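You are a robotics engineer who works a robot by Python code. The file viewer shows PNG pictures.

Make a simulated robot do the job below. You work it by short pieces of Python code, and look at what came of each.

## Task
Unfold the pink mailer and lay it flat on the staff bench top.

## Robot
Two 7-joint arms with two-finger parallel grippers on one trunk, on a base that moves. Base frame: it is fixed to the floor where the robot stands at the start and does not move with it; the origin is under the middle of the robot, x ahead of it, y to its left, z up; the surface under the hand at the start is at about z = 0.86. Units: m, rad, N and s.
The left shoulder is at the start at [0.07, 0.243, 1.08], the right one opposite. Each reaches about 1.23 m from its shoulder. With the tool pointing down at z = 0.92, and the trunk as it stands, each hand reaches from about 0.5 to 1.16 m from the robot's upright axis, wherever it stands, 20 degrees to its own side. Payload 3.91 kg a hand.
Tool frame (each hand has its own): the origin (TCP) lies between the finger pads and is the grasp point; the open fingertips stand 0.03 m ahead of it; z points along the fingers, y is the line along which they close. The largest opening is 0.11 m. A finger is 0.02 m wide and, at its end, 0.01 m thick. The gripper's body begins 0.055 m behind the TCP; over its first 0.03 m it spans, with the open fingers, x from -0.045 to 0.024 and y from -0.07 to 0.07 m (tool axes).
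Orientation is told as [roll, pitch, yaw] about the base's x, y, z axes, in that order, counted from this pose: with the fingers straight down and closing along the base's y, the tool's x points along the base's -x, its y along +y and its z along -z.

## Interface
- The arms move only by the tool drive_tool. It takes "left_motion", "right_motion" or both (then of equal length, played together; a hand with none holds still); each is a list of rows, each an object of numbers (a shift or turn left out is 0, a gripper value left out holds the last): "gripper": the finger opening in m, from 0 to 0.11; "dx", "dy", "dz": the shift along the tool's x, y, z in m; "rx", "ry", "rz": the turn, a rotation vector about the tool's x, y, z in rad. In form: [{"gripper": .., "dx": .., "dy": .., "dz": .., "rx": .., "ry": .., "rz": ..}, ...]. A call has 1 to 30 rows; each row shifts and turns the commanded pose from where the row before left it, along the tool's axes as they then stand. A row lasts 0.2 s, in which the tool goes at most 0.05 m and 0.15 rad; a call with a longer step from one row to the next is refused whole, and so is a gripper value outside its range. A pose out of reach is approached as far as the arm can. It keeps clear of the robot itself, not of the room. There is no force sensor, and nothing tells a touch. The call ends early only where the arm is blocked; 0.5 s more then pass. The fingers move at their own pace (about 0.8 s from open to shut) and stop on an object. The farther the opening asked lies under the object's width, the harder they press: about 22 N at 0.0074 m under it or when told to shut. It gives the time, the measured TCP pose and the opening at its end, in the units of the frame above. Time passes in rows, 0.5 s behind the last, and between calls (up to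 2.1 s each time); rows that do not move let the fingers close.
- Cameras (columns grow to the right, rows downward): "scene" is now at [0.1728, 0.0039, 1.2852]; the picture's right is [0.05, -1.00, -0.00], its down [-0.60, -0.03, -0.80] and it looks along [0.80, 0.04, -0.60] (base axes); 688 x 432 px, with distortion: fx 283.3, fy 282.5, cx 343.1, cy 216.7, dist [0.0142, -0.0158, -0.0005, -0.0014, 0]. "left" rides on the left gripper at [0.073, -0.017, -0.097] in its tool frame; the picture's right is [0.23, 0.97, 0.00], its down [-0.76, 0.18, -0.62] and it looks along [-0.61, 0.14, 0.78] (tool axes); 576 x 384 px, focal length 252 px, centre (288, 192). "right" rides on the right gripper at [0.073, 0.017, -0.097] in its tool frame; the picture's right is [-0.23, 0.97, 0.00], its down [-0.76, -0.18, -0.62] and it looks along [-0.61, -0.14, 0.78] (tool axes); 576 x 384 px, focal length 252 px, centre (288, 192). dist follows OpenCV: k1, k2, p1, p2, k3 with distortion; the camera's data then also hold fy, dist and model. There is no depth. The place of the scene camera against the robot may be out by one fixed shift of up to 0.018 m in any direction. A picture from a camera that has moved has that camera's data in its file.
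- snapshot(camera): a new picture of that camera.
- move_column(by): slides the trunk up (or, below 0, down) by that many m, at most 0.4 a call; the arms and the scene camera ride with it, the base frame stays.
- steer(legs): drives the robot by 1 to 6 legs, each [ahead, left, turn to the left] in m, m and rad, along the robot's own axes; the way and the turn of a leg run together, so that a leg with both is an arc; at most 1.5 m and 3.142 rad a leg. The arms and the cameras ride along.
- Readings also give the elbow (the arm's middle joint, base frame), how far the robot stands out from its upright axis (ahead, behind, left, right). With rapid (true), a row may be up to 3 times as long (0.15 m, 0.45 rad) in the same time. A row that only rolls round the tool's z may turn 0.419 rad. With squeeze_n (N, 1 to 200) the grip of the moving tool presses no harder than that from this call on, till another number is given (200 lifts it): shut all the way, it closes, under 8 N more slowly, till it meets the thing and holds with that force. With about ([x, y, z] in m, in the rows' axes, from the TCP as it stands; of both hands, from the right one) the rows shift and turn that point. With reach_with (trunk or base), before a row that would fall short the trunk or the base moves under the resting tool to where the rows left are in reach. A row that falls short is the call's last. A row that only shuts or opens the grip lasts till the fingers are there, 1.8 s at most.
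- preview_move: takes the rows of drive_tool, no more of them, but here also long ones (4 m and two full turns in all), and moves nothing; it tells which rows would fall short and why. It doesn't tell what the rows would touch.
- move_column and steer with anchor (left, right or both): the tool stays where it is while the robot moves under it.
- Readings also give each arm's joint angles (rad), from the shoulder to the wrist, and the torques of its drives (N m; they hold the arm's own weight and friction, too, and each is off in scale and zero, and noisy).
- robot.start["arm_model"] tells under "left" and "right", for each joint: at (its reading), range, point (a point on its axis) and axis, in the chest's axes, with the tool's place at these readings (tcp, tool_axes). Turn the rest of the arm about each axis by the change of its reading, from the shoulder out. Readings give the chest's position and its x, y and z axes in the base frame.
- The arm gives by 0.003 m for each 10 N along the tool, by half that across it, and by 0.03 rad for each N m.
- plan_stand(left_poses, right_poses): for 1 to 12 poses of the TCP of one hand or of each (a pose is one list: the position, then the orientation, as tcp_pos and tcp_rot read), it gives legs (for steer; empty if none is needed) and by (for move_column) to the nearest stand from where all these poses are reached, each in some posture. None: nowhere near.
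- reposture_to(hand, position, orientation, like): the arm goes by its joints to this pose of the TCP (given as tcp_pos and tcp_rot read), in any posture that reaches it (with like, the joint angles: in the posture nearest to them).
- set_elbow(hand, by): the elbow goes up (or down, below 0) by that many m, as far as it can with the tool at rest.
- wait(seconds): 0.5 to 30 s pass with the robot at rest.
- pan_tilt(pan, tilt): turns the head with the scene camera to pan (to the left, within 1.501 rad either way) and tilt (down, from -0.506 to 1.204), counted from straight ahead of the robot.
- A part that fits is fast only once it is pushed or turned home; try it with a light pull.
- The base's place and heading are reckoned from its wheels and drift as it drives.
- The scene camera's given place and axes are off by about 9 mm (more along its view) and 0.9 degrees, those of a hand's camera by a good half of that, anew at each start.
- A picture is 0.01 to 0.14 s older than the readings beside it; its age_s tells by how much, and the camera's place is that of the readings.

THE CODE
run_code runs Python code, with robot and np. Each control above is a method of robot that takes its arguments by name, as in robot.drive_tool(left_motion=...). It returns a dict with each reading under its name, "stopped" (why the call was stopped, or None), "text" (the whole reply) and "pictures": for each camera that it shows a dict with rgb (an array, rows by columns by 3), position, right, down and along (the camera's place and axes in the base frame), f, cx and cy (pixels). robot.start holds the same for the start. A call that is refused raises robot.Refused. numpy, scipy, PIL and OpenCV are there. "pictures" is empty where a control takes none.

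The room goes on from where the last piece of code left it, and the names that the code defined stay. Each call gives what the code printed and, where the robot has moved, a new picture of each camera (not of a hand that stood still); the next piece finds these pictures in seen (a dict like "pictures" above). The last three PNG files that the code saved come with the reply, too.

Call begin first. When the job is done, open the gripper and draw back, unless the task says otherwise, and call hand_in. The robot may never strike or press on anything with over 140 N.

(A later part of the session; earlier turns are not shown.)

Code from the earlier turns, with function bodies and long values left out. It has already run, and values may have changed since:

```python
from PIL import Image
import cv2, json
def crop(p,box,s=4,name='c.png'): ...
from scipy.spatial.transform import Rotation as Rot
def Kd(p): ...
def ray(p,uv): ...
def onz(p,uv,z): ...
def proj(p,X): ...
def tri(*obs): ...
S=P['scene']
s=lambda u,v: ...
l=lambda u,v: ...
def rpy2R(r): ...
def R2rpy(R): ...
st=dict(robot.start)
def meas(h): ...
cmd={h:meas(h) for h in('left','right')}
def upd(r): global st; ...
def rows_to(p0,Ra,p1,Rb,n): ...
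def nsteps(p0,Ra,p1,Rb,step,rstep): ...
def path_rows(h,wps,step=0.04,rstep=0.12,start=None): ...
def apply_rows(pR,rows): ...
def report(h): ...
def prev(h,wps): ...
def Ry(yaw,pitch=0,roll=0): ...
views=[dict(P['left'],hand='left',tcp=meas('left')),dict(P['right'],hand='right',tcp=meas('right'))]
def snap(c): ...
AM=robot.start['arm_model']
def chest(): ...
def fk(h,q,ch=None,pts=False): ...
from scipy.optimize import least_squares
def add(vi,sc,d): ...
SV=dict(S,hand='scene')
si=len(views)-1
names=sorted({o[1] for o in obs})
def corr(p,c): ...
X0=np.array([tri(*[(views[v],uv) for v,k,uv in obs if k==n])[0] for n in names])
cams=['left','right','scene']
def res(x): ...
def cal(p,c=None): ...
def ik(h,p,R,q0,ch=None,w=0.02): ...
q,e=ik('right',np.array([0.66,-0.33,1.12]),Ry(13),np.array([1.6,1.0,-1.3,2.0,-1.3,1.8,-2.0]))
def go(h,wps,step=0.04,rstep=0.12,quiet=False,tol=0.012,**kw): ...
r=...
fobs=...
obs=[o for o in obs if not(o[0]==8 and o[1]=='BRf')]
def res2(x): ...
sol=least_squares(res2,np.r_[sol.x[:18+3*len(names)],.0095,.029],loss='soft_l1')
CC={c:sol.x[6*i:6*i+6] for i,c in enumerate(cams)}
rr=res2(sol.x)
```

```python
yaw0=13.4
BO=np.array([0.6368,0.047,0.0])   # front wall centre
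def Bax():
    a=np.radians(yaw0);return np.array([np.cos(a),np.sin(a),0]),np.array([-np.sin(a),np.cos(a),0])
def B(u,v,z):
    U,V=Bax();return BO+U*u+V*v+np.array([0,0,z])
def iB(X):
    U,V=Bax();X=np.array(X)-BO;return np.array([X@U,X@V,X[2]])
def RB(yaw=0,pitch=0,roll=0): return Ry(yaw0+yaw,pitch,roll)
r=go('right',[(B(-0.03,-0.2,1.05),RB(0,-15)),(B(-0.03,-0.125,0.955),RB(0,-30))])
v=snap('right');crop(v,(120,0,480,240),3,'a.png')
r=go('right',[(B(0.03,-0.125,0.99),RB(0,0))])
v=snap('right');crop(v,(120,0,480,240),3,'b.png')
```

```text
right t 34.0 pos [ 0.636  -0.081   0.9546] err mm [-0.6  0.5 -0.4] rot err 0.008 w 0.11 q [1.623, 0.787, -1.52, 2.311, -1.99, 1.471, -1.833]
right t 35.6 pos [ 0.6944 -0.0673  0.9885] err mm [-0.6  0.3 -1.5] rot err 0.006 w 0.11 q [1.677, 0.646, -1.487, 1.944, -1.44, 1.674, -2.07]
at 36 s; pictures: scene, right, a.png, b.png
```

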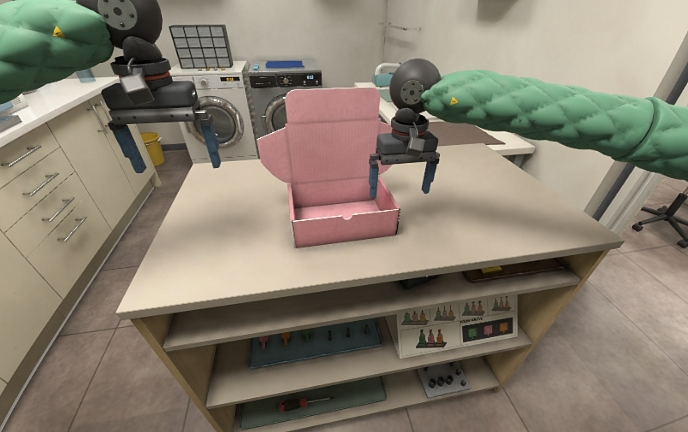

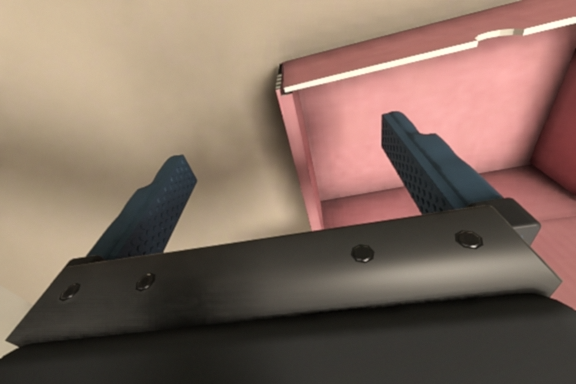

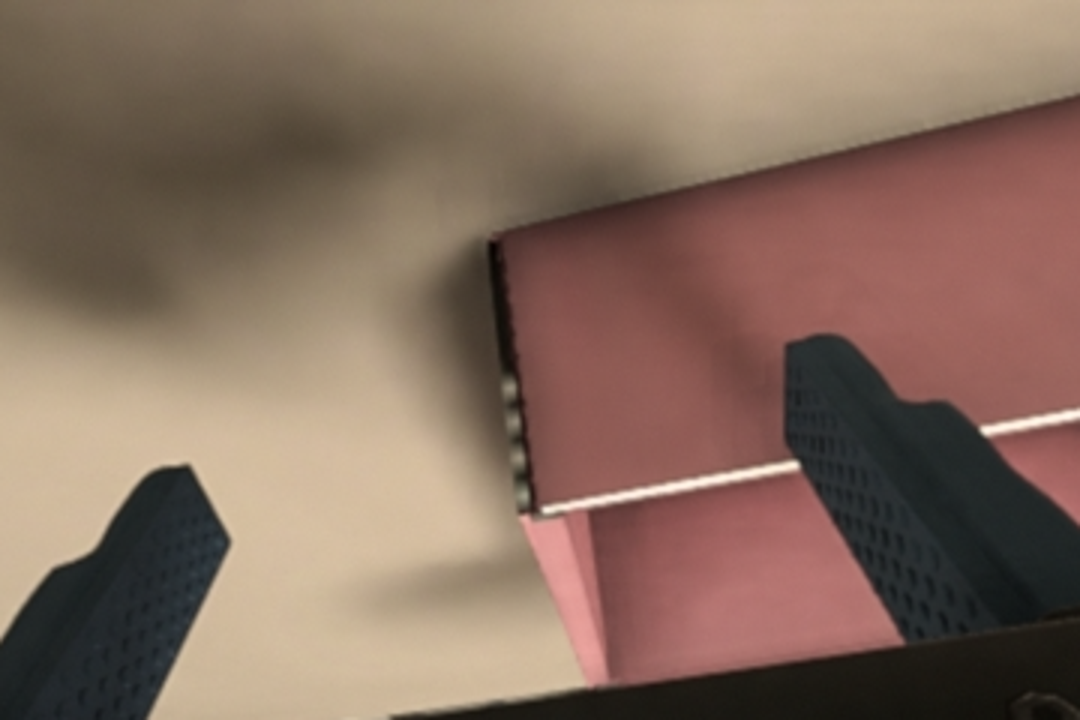

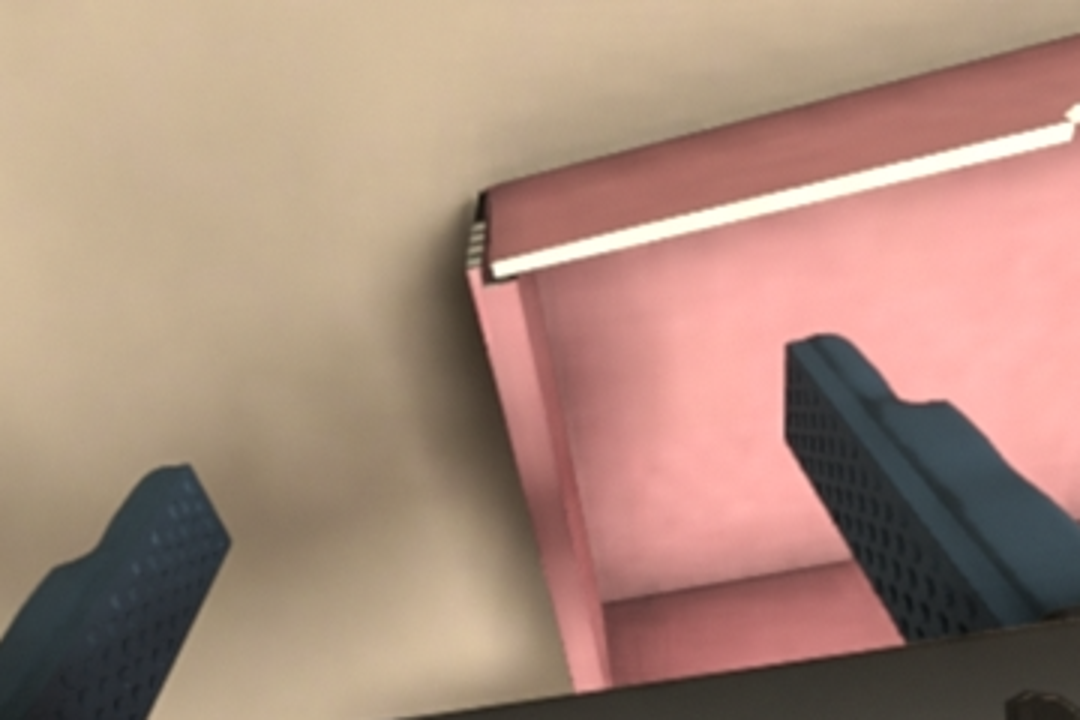

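```python
def grip(h,w,**kw):
    r=upd(robot.drive_tool(**{h+'_motion':[{'gripper':w}]},**kw));print(h,'width',st[h+'_width']);return r
def setcmd(h): cmd[h]=meas(h)
r=go('right',[(B(0.03,-0.22,1.0),RB(0,0),0.0),(B(0.05,-0.24,0.92),RB(0,0),0.0)])
grip('right',0.0)
v=snap('right');crop(v,(120,0,480,240),3,'a.png')
for z in [0.908,0.904,0.901,0.899,0.897,0.895,0.893,0.891,0.889,0.887,0.885]:
    go('right',[(B(0.05,-0.24,z),None)],quiet=True)
    p,R=meas('right');print(z,p[2],round((p[2]-z)*1000,1),st['right_joint torques'])
    if p[2]-z>0.0022: break
v=snap('right');crop(v,(120,0,480,240),3,'b.png')
go('right',[(B(0.05,-0.24,0.93),None)])
```

```text
right t 37.3 pos [ 0.7411 -0.1732  0.9182] err mm [ 0.   1.7 -1.8] rot err 0.007 w 0.0001 q [1.595, 0.798, -1.531, 1.901, -1.543, 1.614, -2.278]
right width 0.0001
0.908 0.9067 -1.3 [32.11, -0.77, 25.34, 1.07, 0.32, -0.05, 0.07]
0.904 0.9038 -0.2 [33.16, -0.4, 25.51, 0.42, 0.22, -0.08, 0.17]
0.901 0.9001 -0.9 [33.3, -0.48, 25.4, 0.95, 0.32, -0.15, 0.14]
0.899 0.8982 -0.8 [33.61, 0.16, 25.4, 0.46, 0.15, -0.19, 0.23]
0.897 0.8959 -1.1 [33.02, -0.96, 25.79, 1.15, 0.31, 0.07, 0.05]
0.895 0.8948 -0.2 [32.77, -0.23, 25.61, 0.7, 0.26, -0.14, 0.04]
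0.893 0.8941 1.1 [33.35, 0.49, 26.42, 1.26, 0.24, -0.19, 0.17]
0.891 0.8899 -1.1 [32.31, -0.96, 25.75, 1.09, 0.3, -0.13, 0.08]
0.889 0.8896 0.6 [30.84, -1.24, 23.54, 0.46, 0.21, 0.08, 0.09]
0.887 0.8896 2.6 [28.07, 2.19, 19.76, -0.59, -0.07, 0.91, 0.01]
right t 43.7 pos [ 0.7398 -0.1749  0.9293] err mm [-1.3 -0.  -0.7] rot err 0.007 w 0.0001 q [1.593, 0.799, -1.518, 1.901, -1.539, 1.625, -2.279]
at 44 s; pictures: scene, right, a.png, b.png
```

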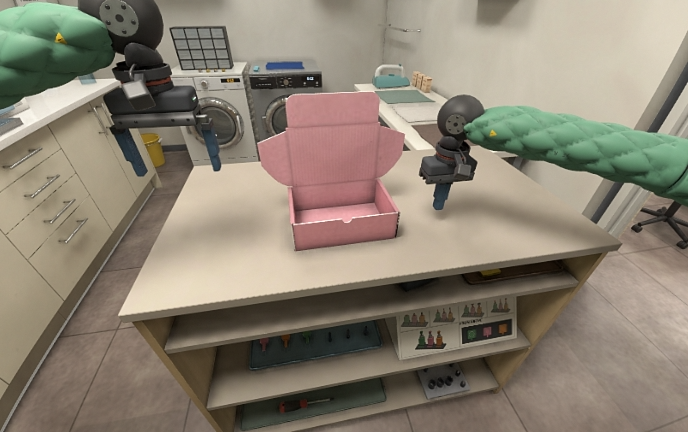

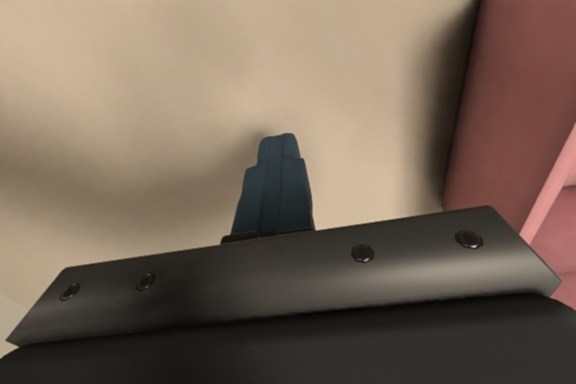

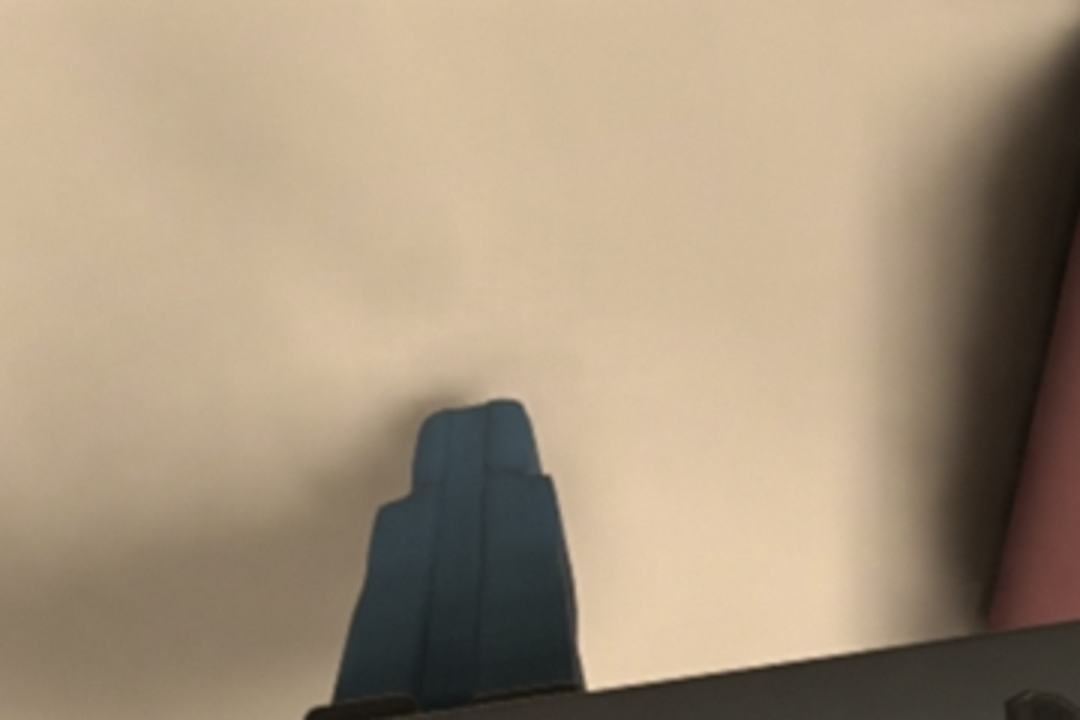

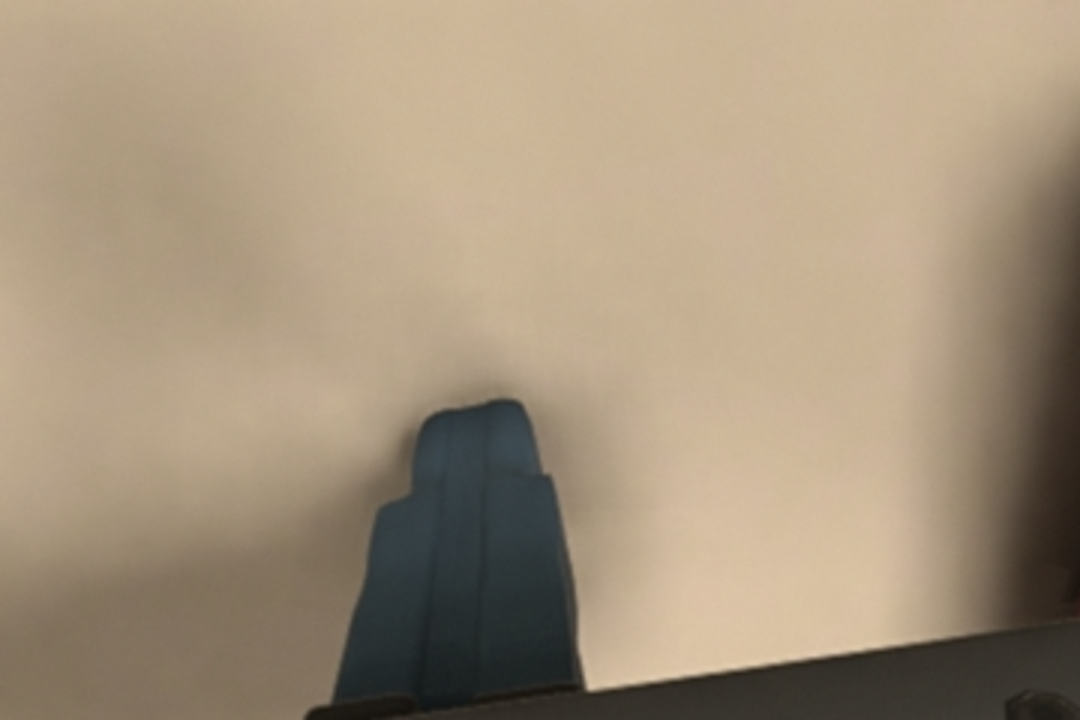

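```python
ZT=0.865;TIP=0.025
Sc=cal(S,'scene');s5=lambda u,v:np.array([240+u/5,70+v/5])
for n,a,vi,b in [('lidTL',(228,277),4,(1028/2,481/2)),('wingL top',(83,355),0,(1010/3,695/3)),('wingL2',(102,462),4,(1066/2,274/2)),('tuckTL',(222,110),4,(1135/2,712/2)),('spineBL',(236,575),4,(864/2,268/2)),('spineBR',(698,538),7,(410/2,368/2))]:
    X,e=tri((Sc,s5(*a)),(cal(views[vi]),b));print(n,iB(X),e)
for uv in [(117,314),(622,241),(481,144),(192,165)]: print(uv,iB(onz(Sc,uv,ZT)))
def jac(h):
    p,R,Ps,As=fk(h,st[h+'_joint angles'],pts=True);p=p+R[:,2]*0.02
    return np.vstack([np.cross(As,p-Ps).T,As.T])
def tq(h): return np.array(st[h+'_joint torques'])
def force(h,t0):
    J=jac(h)[:3];W=np.array([1,1,1,1,2,2,2.])
    F=np.linalg.lstsq(J.T*W[:,None],-(tq(h)-t0)*W,rcond=None)[0]
    U,V=Bax();return np.array([F@U,F@V,F[2]])
prev('left',[(B(0.03,0.1,1.05),RB(-40)),(B(0.065,0.03,1.0),RB(-75)),(B(0.065,0.03,0.893),RB(-75))])
print(ik('left',B(0.065,0.03,0.893),RB(-75),np.array(st['left_joint angles'])))
```

```text
lidTL [0.1515 0.1063 1.0893] [0.0, 0.0]
wingL top [0.1533 0.1727 1.0575] [0.0001, 0.0001]
wingL2 [0.1489 0.1719 1.0072] [0.0011, 0.0011]
tuckTL [0.2034 0.1014 1.1436] [0.0016, 0.0016]
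spineBL [0.1483 0.1181 0.9426] [0.0013, 0.0013]
spineBR [ 0.1475 -0.1164  0.9431] [0.0001, 0.0001]
(117, 314) [-0.114   0.4252  0.865 ]
(622, 241) [-0.1028 -0.6373  0.865 ]
(481, 144) [ 0.4783 -0.6301  0.865 ]
(192, 165) [0.4682 0.4349 0.865 ]
every row is in reach
(array([ 1.5694,  0.6895, -1.5587,  1.9767, -1.5677,  1.5838, -2.9293]), np.float64(0.00024564033244435285))
at 44 s; pictures: scene
```

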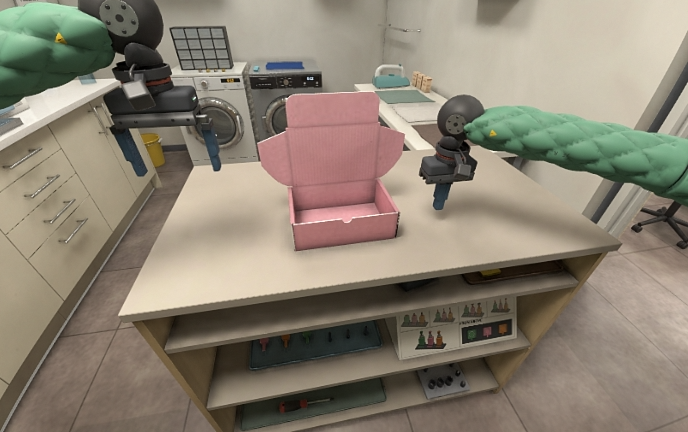

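```python
go('right',[(B(0.0,-0.24,1.02),None)])
go('left',[(B(0.0,0.15,1.08),RB(-30),0.05),(B(0.06,0.03,1.02),RB(-72),0.05),(B(0.065,0.03,0.93),RB(-72),0.05)])
go('left',[(B(0.065,0.03,0.903),None)],step=0.015)
def press(h,p,z0,Fz,dz=0.0015,zmin=0.883,verbose=True):
    t0=tq(h);z=z0
    while z>zmin:
        z-=dz;go(h,[(np.array([p[0],p[1],z]),None)],quiet=True);F=force(h,t0)
        if verbose:print(round(z,4),meas(h)[0][2],np.round(F,1))
        if F[2]>Fz:break
    return t0
tL0=press('left',B(0.065,0.03,0),0.903,10)
v=snap('left');crop(v,(0,0,576,384),2,'a.png')
```

```text
right t 45.3 pos [ 0.6905 -0.1856  1.0182] err mm [-1.9  0.9 -1.8] rot err 0.007 w 0.0001 q [1.696, 0.848, -1.457, 1.995, -1.415, 1.721, -2.218]
left t 49.3 pos [0.6978 0.0903 0.9304] err mm [ 4.7 -0.9  0.4] rot err 0.005 w 0.0501 q [1.573, 0.689, -1.485, 1.97, -1.543, 1.648, -2.882]
left t 50.2 pos [0.6981 0.0896 0.9034] err mm [ 5.  -1.6  0.4] rot err 0.005 w 0.0501 q [1.541, 0.691, -1.503, 1.974, -1.578, 1.623, -2.882]
0.9015 0.9009 [ 1.7  1.9 -2.1]
0.9 0.9005 [ 0.4  1.1 -1.8]
0.8985 0.8999 [ 0.8  2.2 -2.3]
0.897 0.8987 [ 0.2  0.6 -1.9]
0.8955 0.8973 [ 0.8 -0.3 -1.9]
0.894 0.8955 [ 0.2  0.9 -0.7]
0.8925 0.8945 [ 0.5  1.4 -0.4]
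0.891 0.893 [0.6 1.3 0.9]
0.8895 0.8929 [0.9 2.5 5.8]
0.888 0.8928 [1.4 4.6 8.8]
0.8865 0.8928 [-1.1  5.5 11.9]
at 56 s; pictures: scene, right, left, a.png
```

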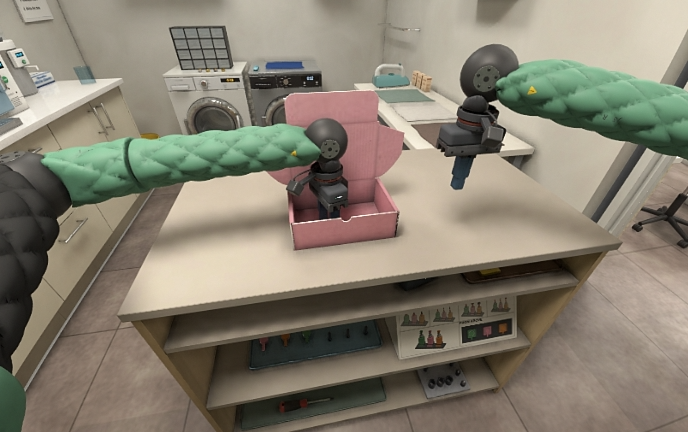

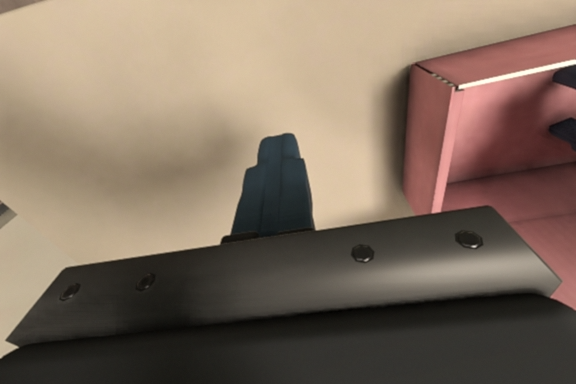

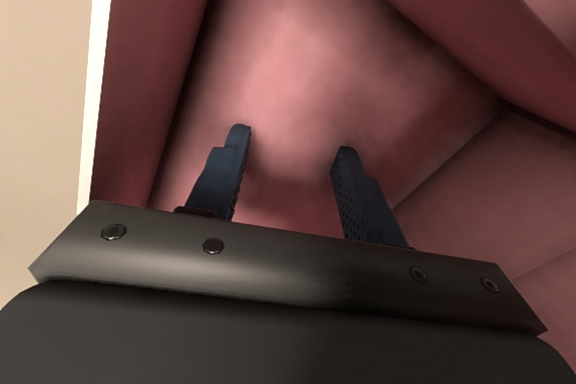

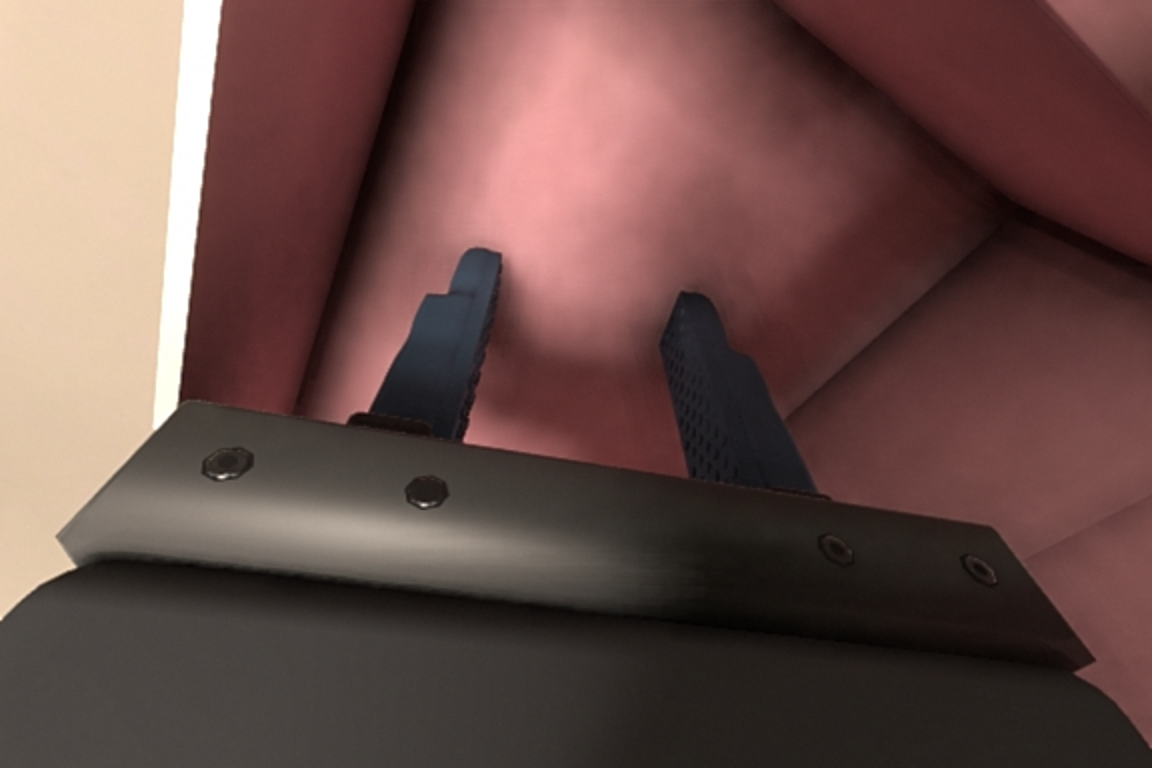

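```python
def T(tip,R,w=None): return (np.array(tip)-R[:,2]*TIP,R,w)
def tip(h): p,R=meas(h);return iB(p+R[:,2]*TIP)
setcmd('right')
Rr1=RB(0,0,25)
wp=[T(B(0.0,-0.12,0.98),Rr1),T(B(0.02,-0.07,0.96),Rr1),T(B(0.02,-0.07,0.922),Rr1)]
prev('right',wp)
go('right',wp[:2]);go('right',wp[2:],step=0.015);print(tip('right'))
v=snap('right');crop(v,(120,0,480,240),3,'a.png')
tR0=tq('right')
for u in np.arange(0.017,-0.001,-0.002):
    go('right',[T(B(u,-0.07,0.922),Rr1)],quiet=True);F=force('right',tR0);print(round(u,3),tip('right'),np.round(F,1),np.round(force('left',tL0),1))
    if F[0]>8:break
v=snap('right');crop(v,(120,0,480,240),3,'b.png')
```

```text
every row is in reach
right t 58.3 pos [ 0.6769 -0.0248  0.9799] err mm [ 2.   1.9 -2.8] rot err 0.009 w 0.0001 q [1.543, 0.702, -1.393, 1.976, -1.318, 1.347, -2.101]
right t 59.3 pos [ 0.6797 -0.0255  0.9427] err mm [ 4.8  1.2 -2. ] rot err 0.008 w 0.0001 q [1.497, 0.705, -1.412, 1.981, -1.363, 1.318, -2.114]
[ 0.025 -0.07   0.92 ]
0.017 [ 0.0203 -0.0694  0.9205] [ 0.4 -0.8  0.9] [ 2.   3.1 13.4]
0.015 [ 0.018  -0.0689  0.9213] [ 0.6 -0.3 -0.3] [ 1.7  1.3 12.1]
0.013 [ 0.0157 -0.0706  0.921 ] [1.2 0.  0.6] [ 2.5  1.9 14.4]
0.011 [ 0.0144 -0.0701  0.9206] [2.  0.1 2.4] [ 0.9  2.  13.5]
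0.009 [ 0.0123 -0.0712  0.9214] [ 0.9 -0.   2.9] [ 0.5  3.2 14.9]
0.007 [ 0.0114 -0.0688  0.9202] [ 1.5 -0.5  2.5] [ 1.2  1.3 15. ]
0.005 [ 0.0096 -0.0714  0.9202] [5.1 1.2 2.7] [-1.2  1.2 13.7]
0.003 [ 0.0053 -0.0702  0.9214] [6.3 1.  1.6] [-2.   3.7 15. ]
0.001 [ 0.0055 -0.0689  0.9224] [6.1 0.9 3.7] [-5.   2.1 13.8]
at 64 s; pictures: scene, right, a.png, b.png
```

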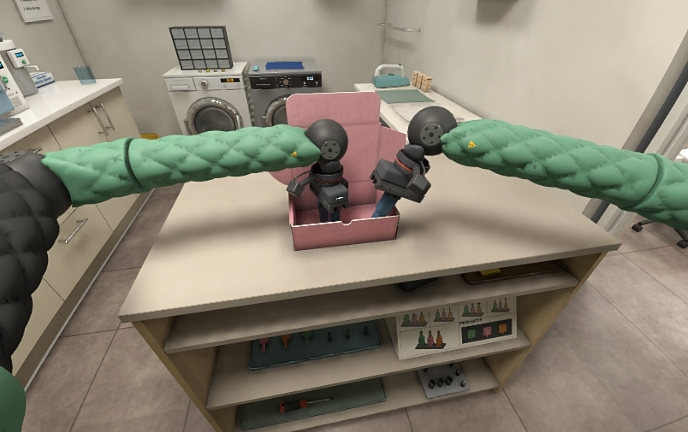

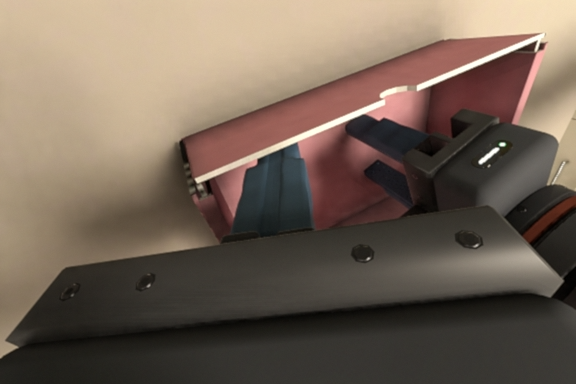

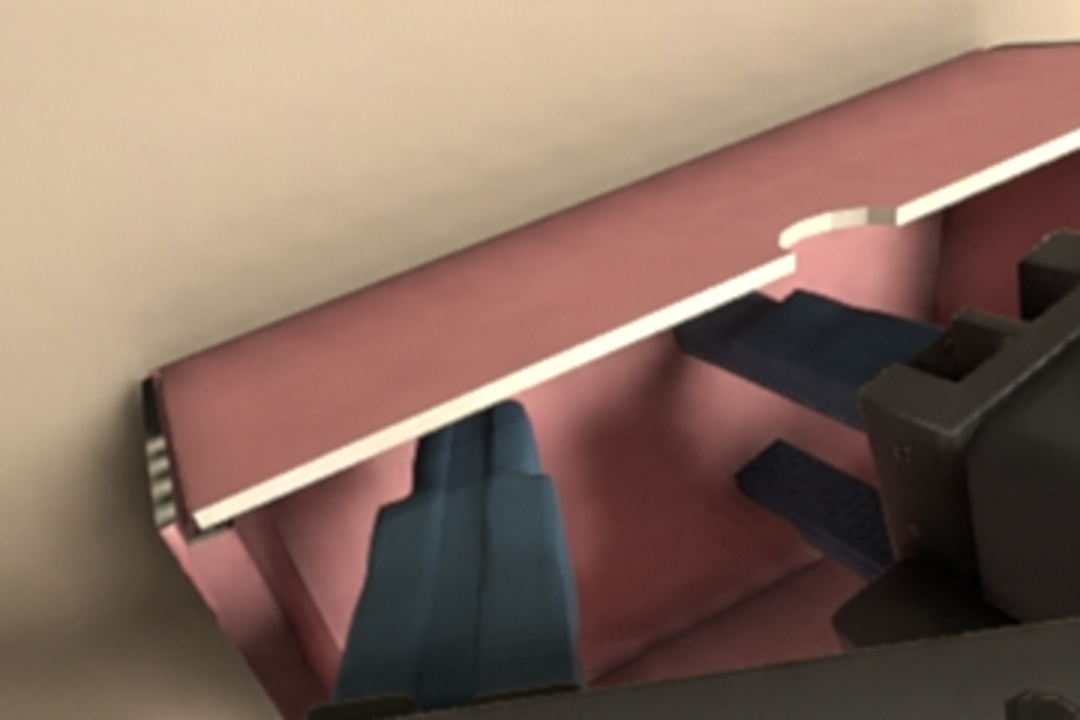

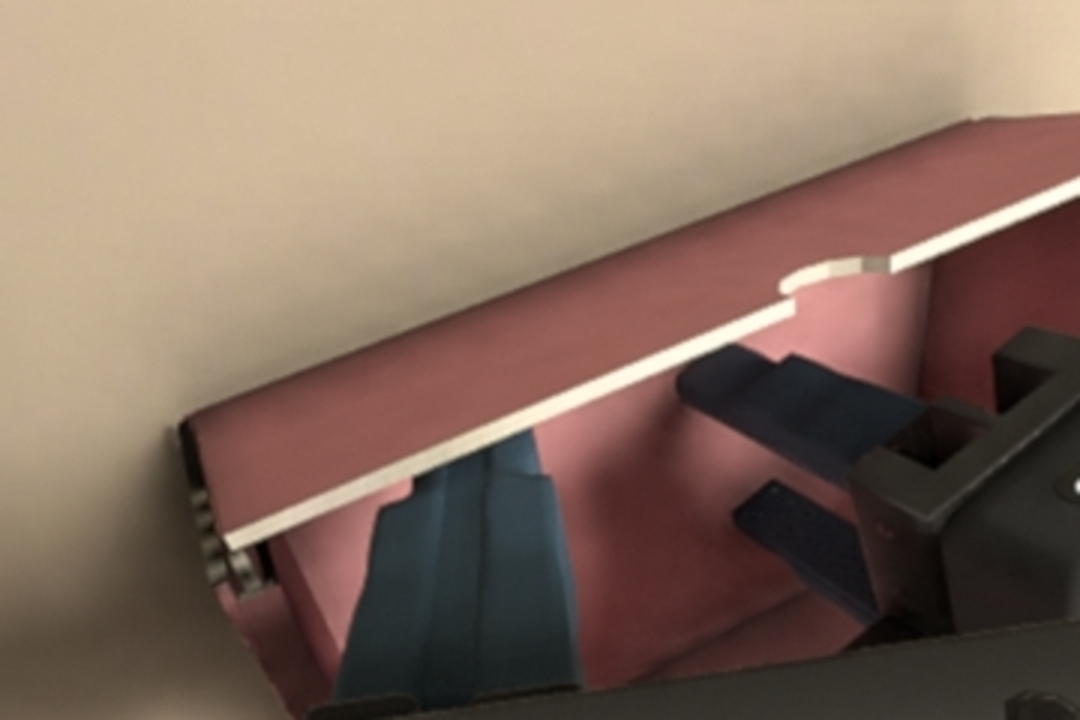

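```python
def mosaic(ims,name,cols=2,s=1.0):
    ims=[np.array(Image.fromarray(i).resize((int(i.shape[1]*s),int(i.shape[0]*s)),Image.BICUBIC)) for i in ims]
    h=max(i.shape[0] for i in ims);w=max(i.shape[1] for i in ims);n=-(-len(ims)//cols)
    M=np.zeros((h*n,w*cols,3),np.uint8)
    for k,i in enumerate(ims):M[k//cols*h:k//cols*h+i.shape[0],k%cols*w:k%cols*w+i.shape[1]]=i
    Image.fromarray(M).save(name)
ims=[snap('left')['rgb']]
for u in np.arange(-0.001,-0.008,-0.002):
    go('right',[T(B(u,-0.07,0.922),Rr1)],quiet=True);F=force('right',tR0);print(round(u,3),tip('right'),np.round(F,1),np.round(force('left',tL0),1))
    if F[0]>11:break
v=snap('right');crop(v,(120,0,576,260),2.5,'b.png')
ims.append(snap('left')['rgb']);mosaic(ims,'a.png')
crop(snap('scene'),(260,140,430,260),6,'c.png')
```

```text
-0.001 [ 0.0028 -0.0704  0.9211] [6.  1.  0.2] [-3.6  0.8 11.7]
-0.003 [ 0.0008 -0.0701  0.9225] [7.6 1.3 3.8] [-3.   0.9 15.2]
-0.005 [-0.001  -0.0696  0.9212] [8.1 1.1 3.6] [-3.9  2.4 13.2]
-0.007 [-0.0026 -0.0703  0.9214] [ 8. -0.  3.] [-4.4  2.1 14. ]
at 67 s; pictures: scene, right, b.png, a.png, c.png
```

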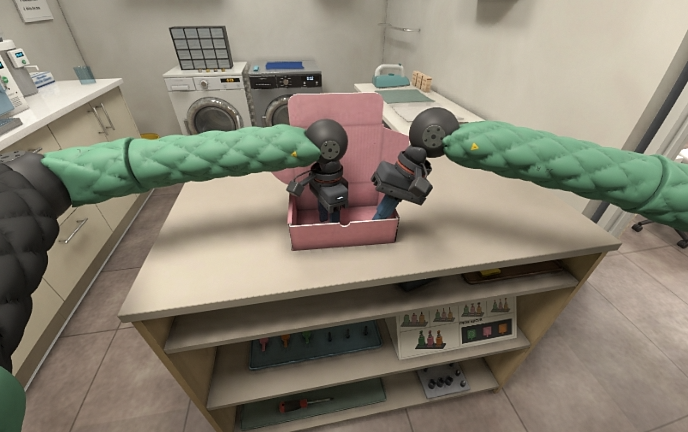

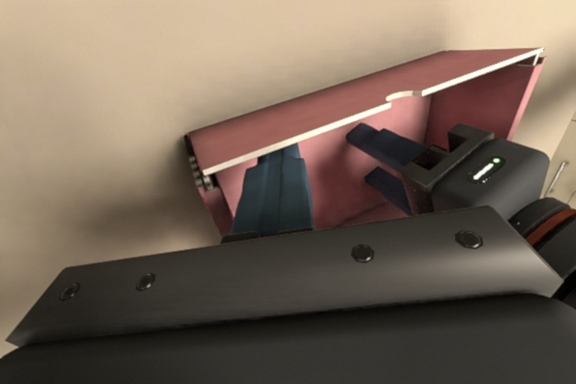

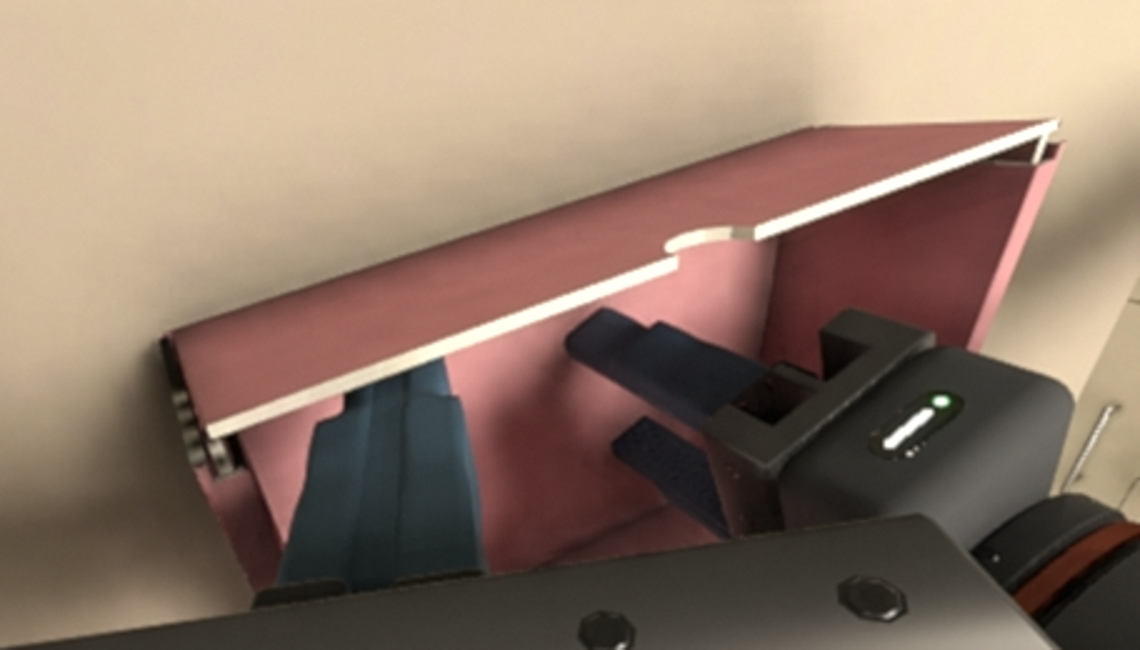

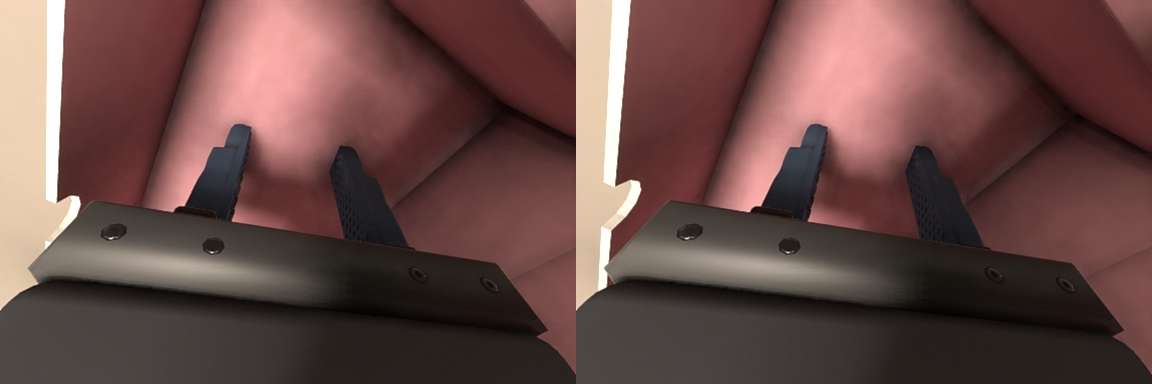

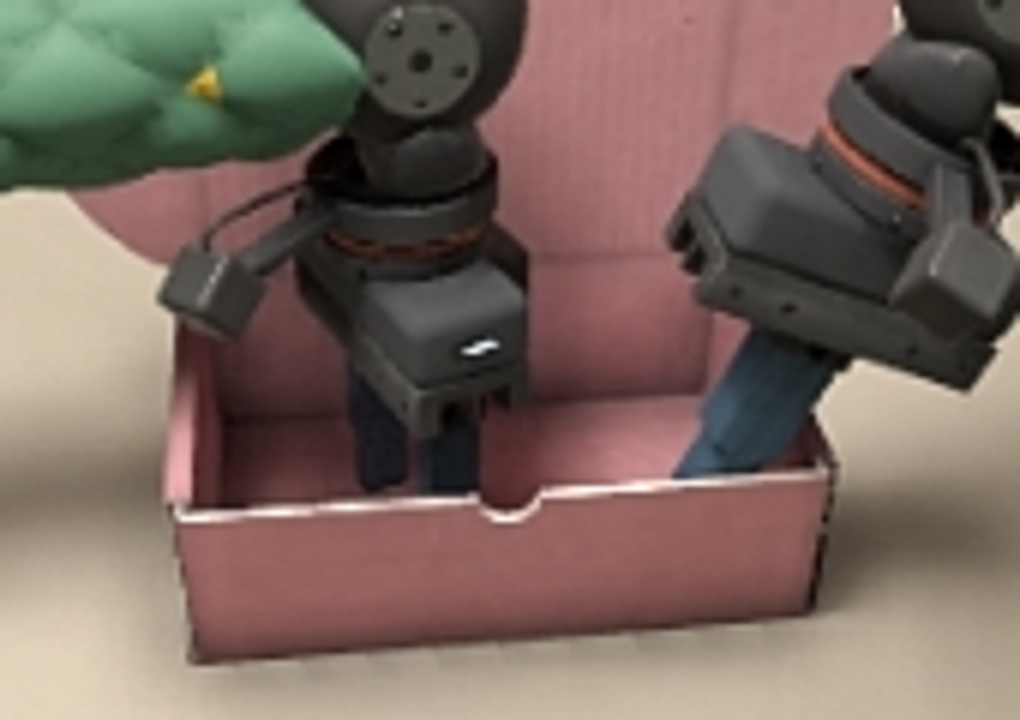

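```python
go('right',[T(B(0.014,-0.07,0.922),Rr1)],step=0.005)
v=snap('right');crop(v,(120,0,576,260),2.5,'a.png')
go('right',[T(B(0.014,-0.08,0.97),Rr1),T(B(-0.04,-0.13,0.97),RB(0,-10,0))],step=0.02)
go('right',[T(B(-0.035,-0.125,0.93),RB(0,-30,0),0.11)],step=0.02);grip('right',0.11)
v=snap('right');crop(v,(120,0,480,240),3,'b.png')
```

```text
right t 68.2 pos [ 0.6711 -0.0261  0.9439] err mm [ 2.   2.  -0.8] rot err 0.008 w 0.0001 q [1.504, 0.712, -1.417, 1.997, -1.36, 1.314, -2.105]
right t 70.0 pos [ 0.6252 -0.0889  0.9943] err mm [ 1.4  0.8 -0.3] rot err 0.008 w 0.0001 q [1.716, 0.75, -1.508, 2.189, -1.564, 1.581, -1.929]
right t 71.0 pos [ 0.6216 -0.0857  0.9509] err mm [ 2.  -0.1 -0.8] rot err 0.003 w 0.11 q [1.646, 0.801, -1.562, 2.351, -2.005, 1.454, -1.798]
right width 0.11
at 71 s; pictures: scene, right, a.png, b.png
```

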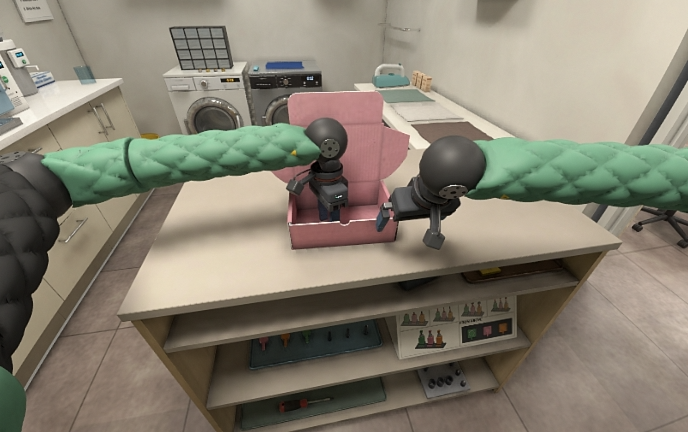

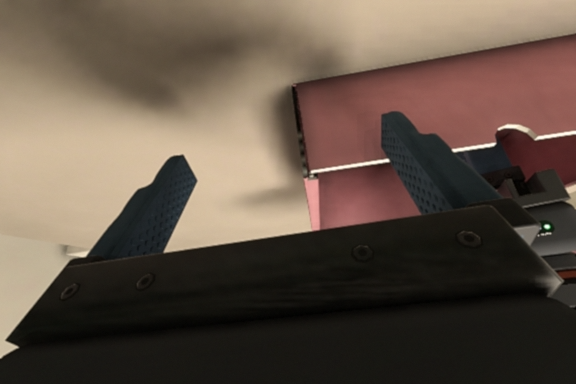

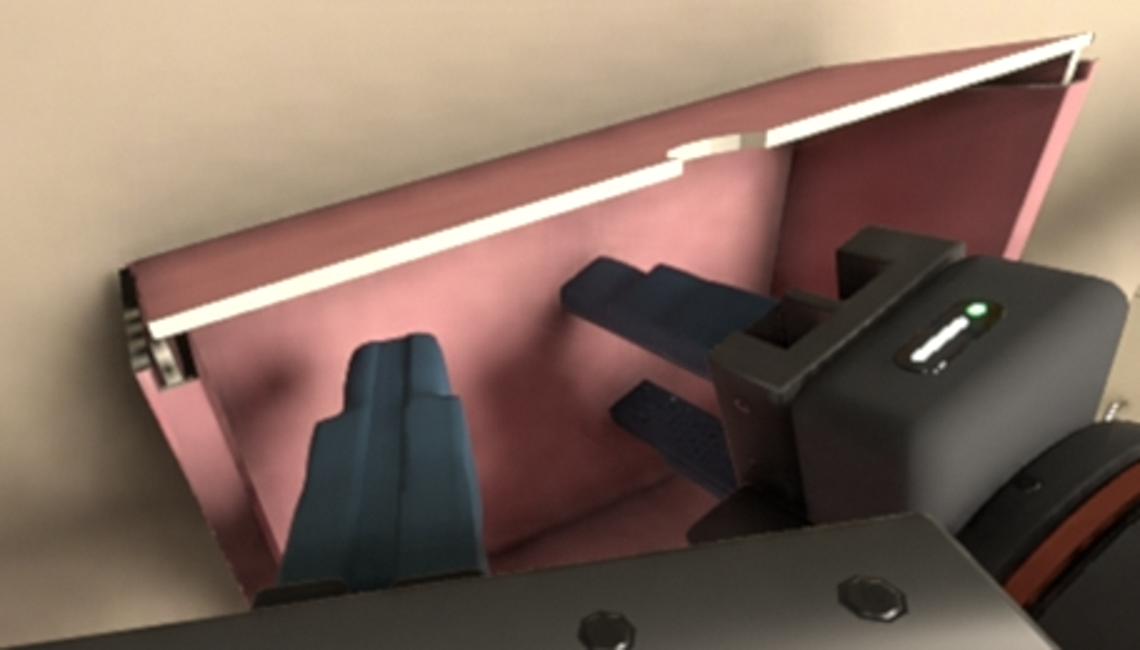

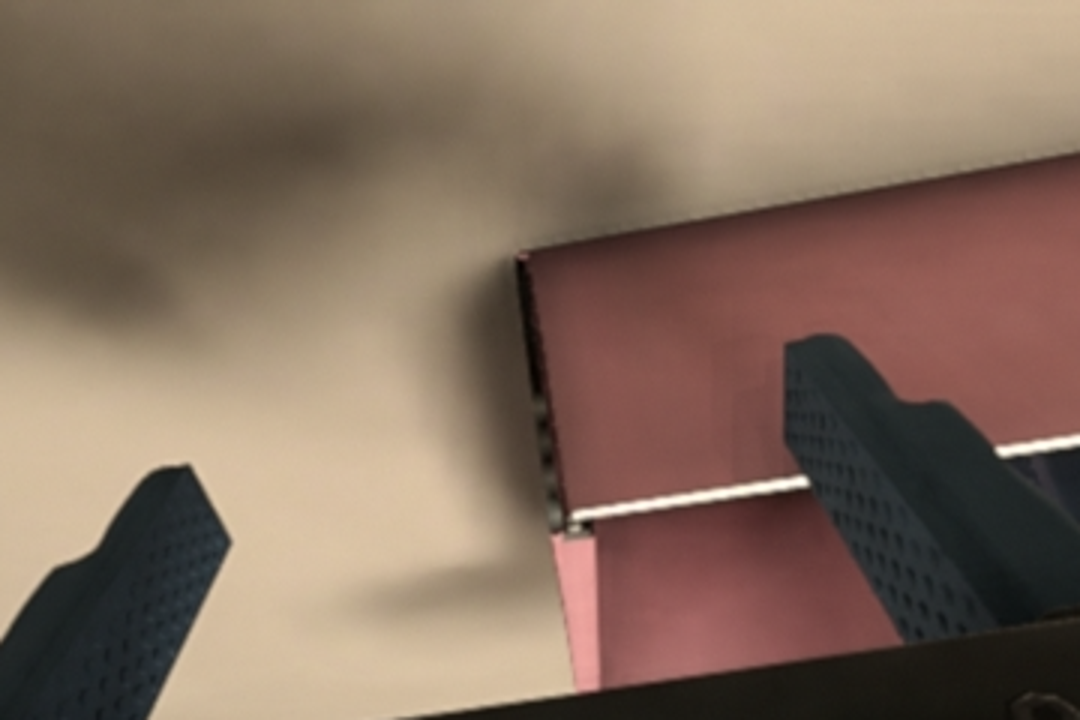

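```python
def enh(rgb,box,s,name,clip=3):
    a=rgb[box[1]:box[3],box[0]:box[2]].astype(float)
    g=a.mean(2);lo,hi=np.percentile(g,[0.5,90]);g=np.clip((g-lo)/(hi-lo),0,1)**0.7
    g=cv2.resize((g*255).astype(np.uint8),None,fx=s,fy=s,interpolation=cv2.INTER_CUBIC)
    g=cv2.createCLAHE(clip,(3,3)).apply(g);Image.fromarray(g).save(name)
im=np.mean([snap('left')['rgb'].astype(float) for i in range(3)],0)
enh(im,(360,0,576,180),5,'a.png')
enh(views[3]['rgb'],(220,70,420,210),5,'b.png')
```

```text
at 71 s; pictures: a.png, b.png
```

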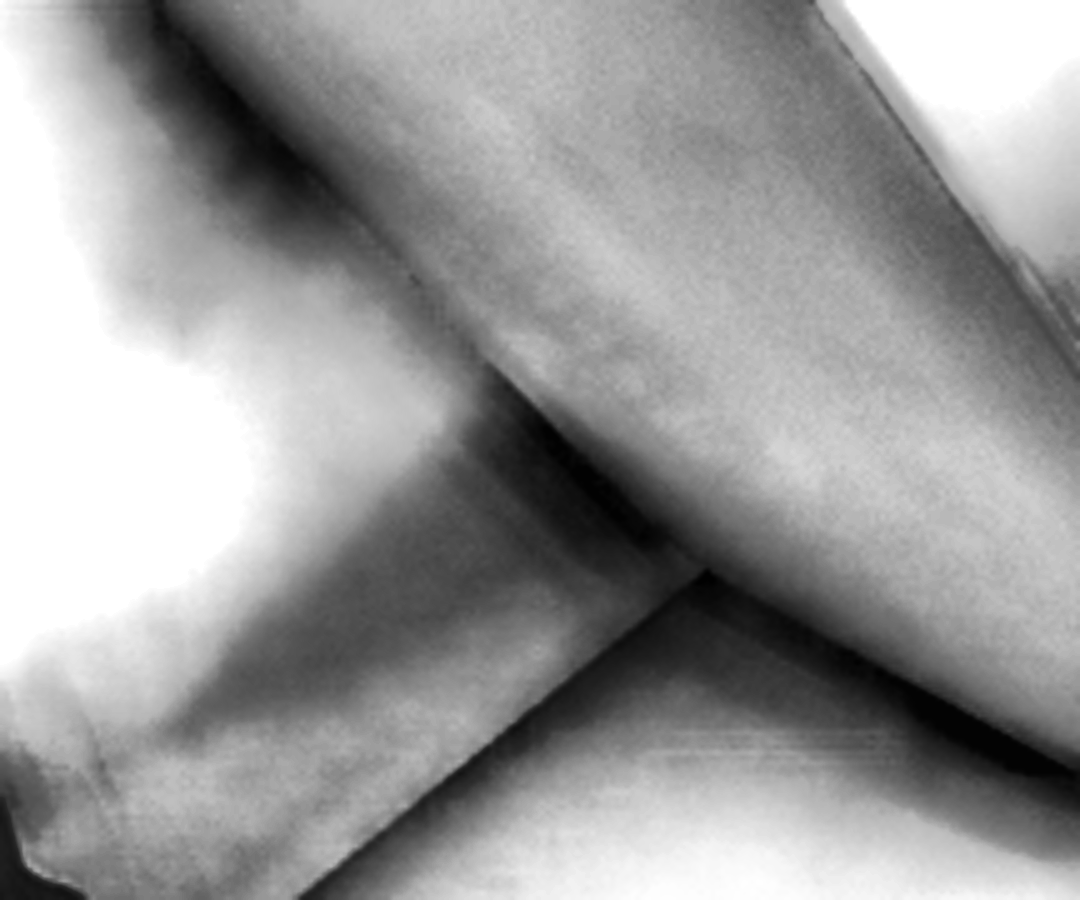

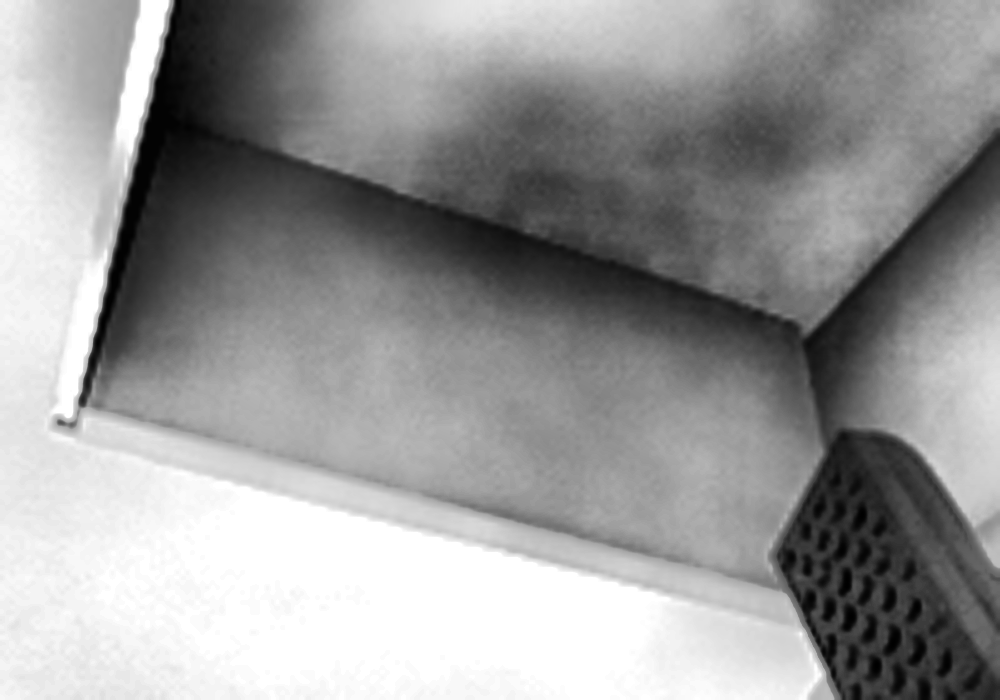

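```python
go('right',[T(B(-0.02,-0.14,0.975),RB(0,-10,10)),T(B(0.055,-0.125,0.965),RB(-4,0,15),0.07)],step=0.02)
v=snap('right');crop(v,(120,0,576,260),2.5,'a.png')
sc=snap('scene');crop(sc,(260,140,430,260),6,'c.png')
```

```text
right t 73.6 pos [ 0.724  -0.0679  0.988 ] err mm [ 3.7  0.3 -1.1] rot err 0.007 w 0.0697 q [1.628, 0.7, -1.461, 1.888, -1.354, 1.47, -2.103]
at 74 s; pictures: scene, right, a.png, c.png
```

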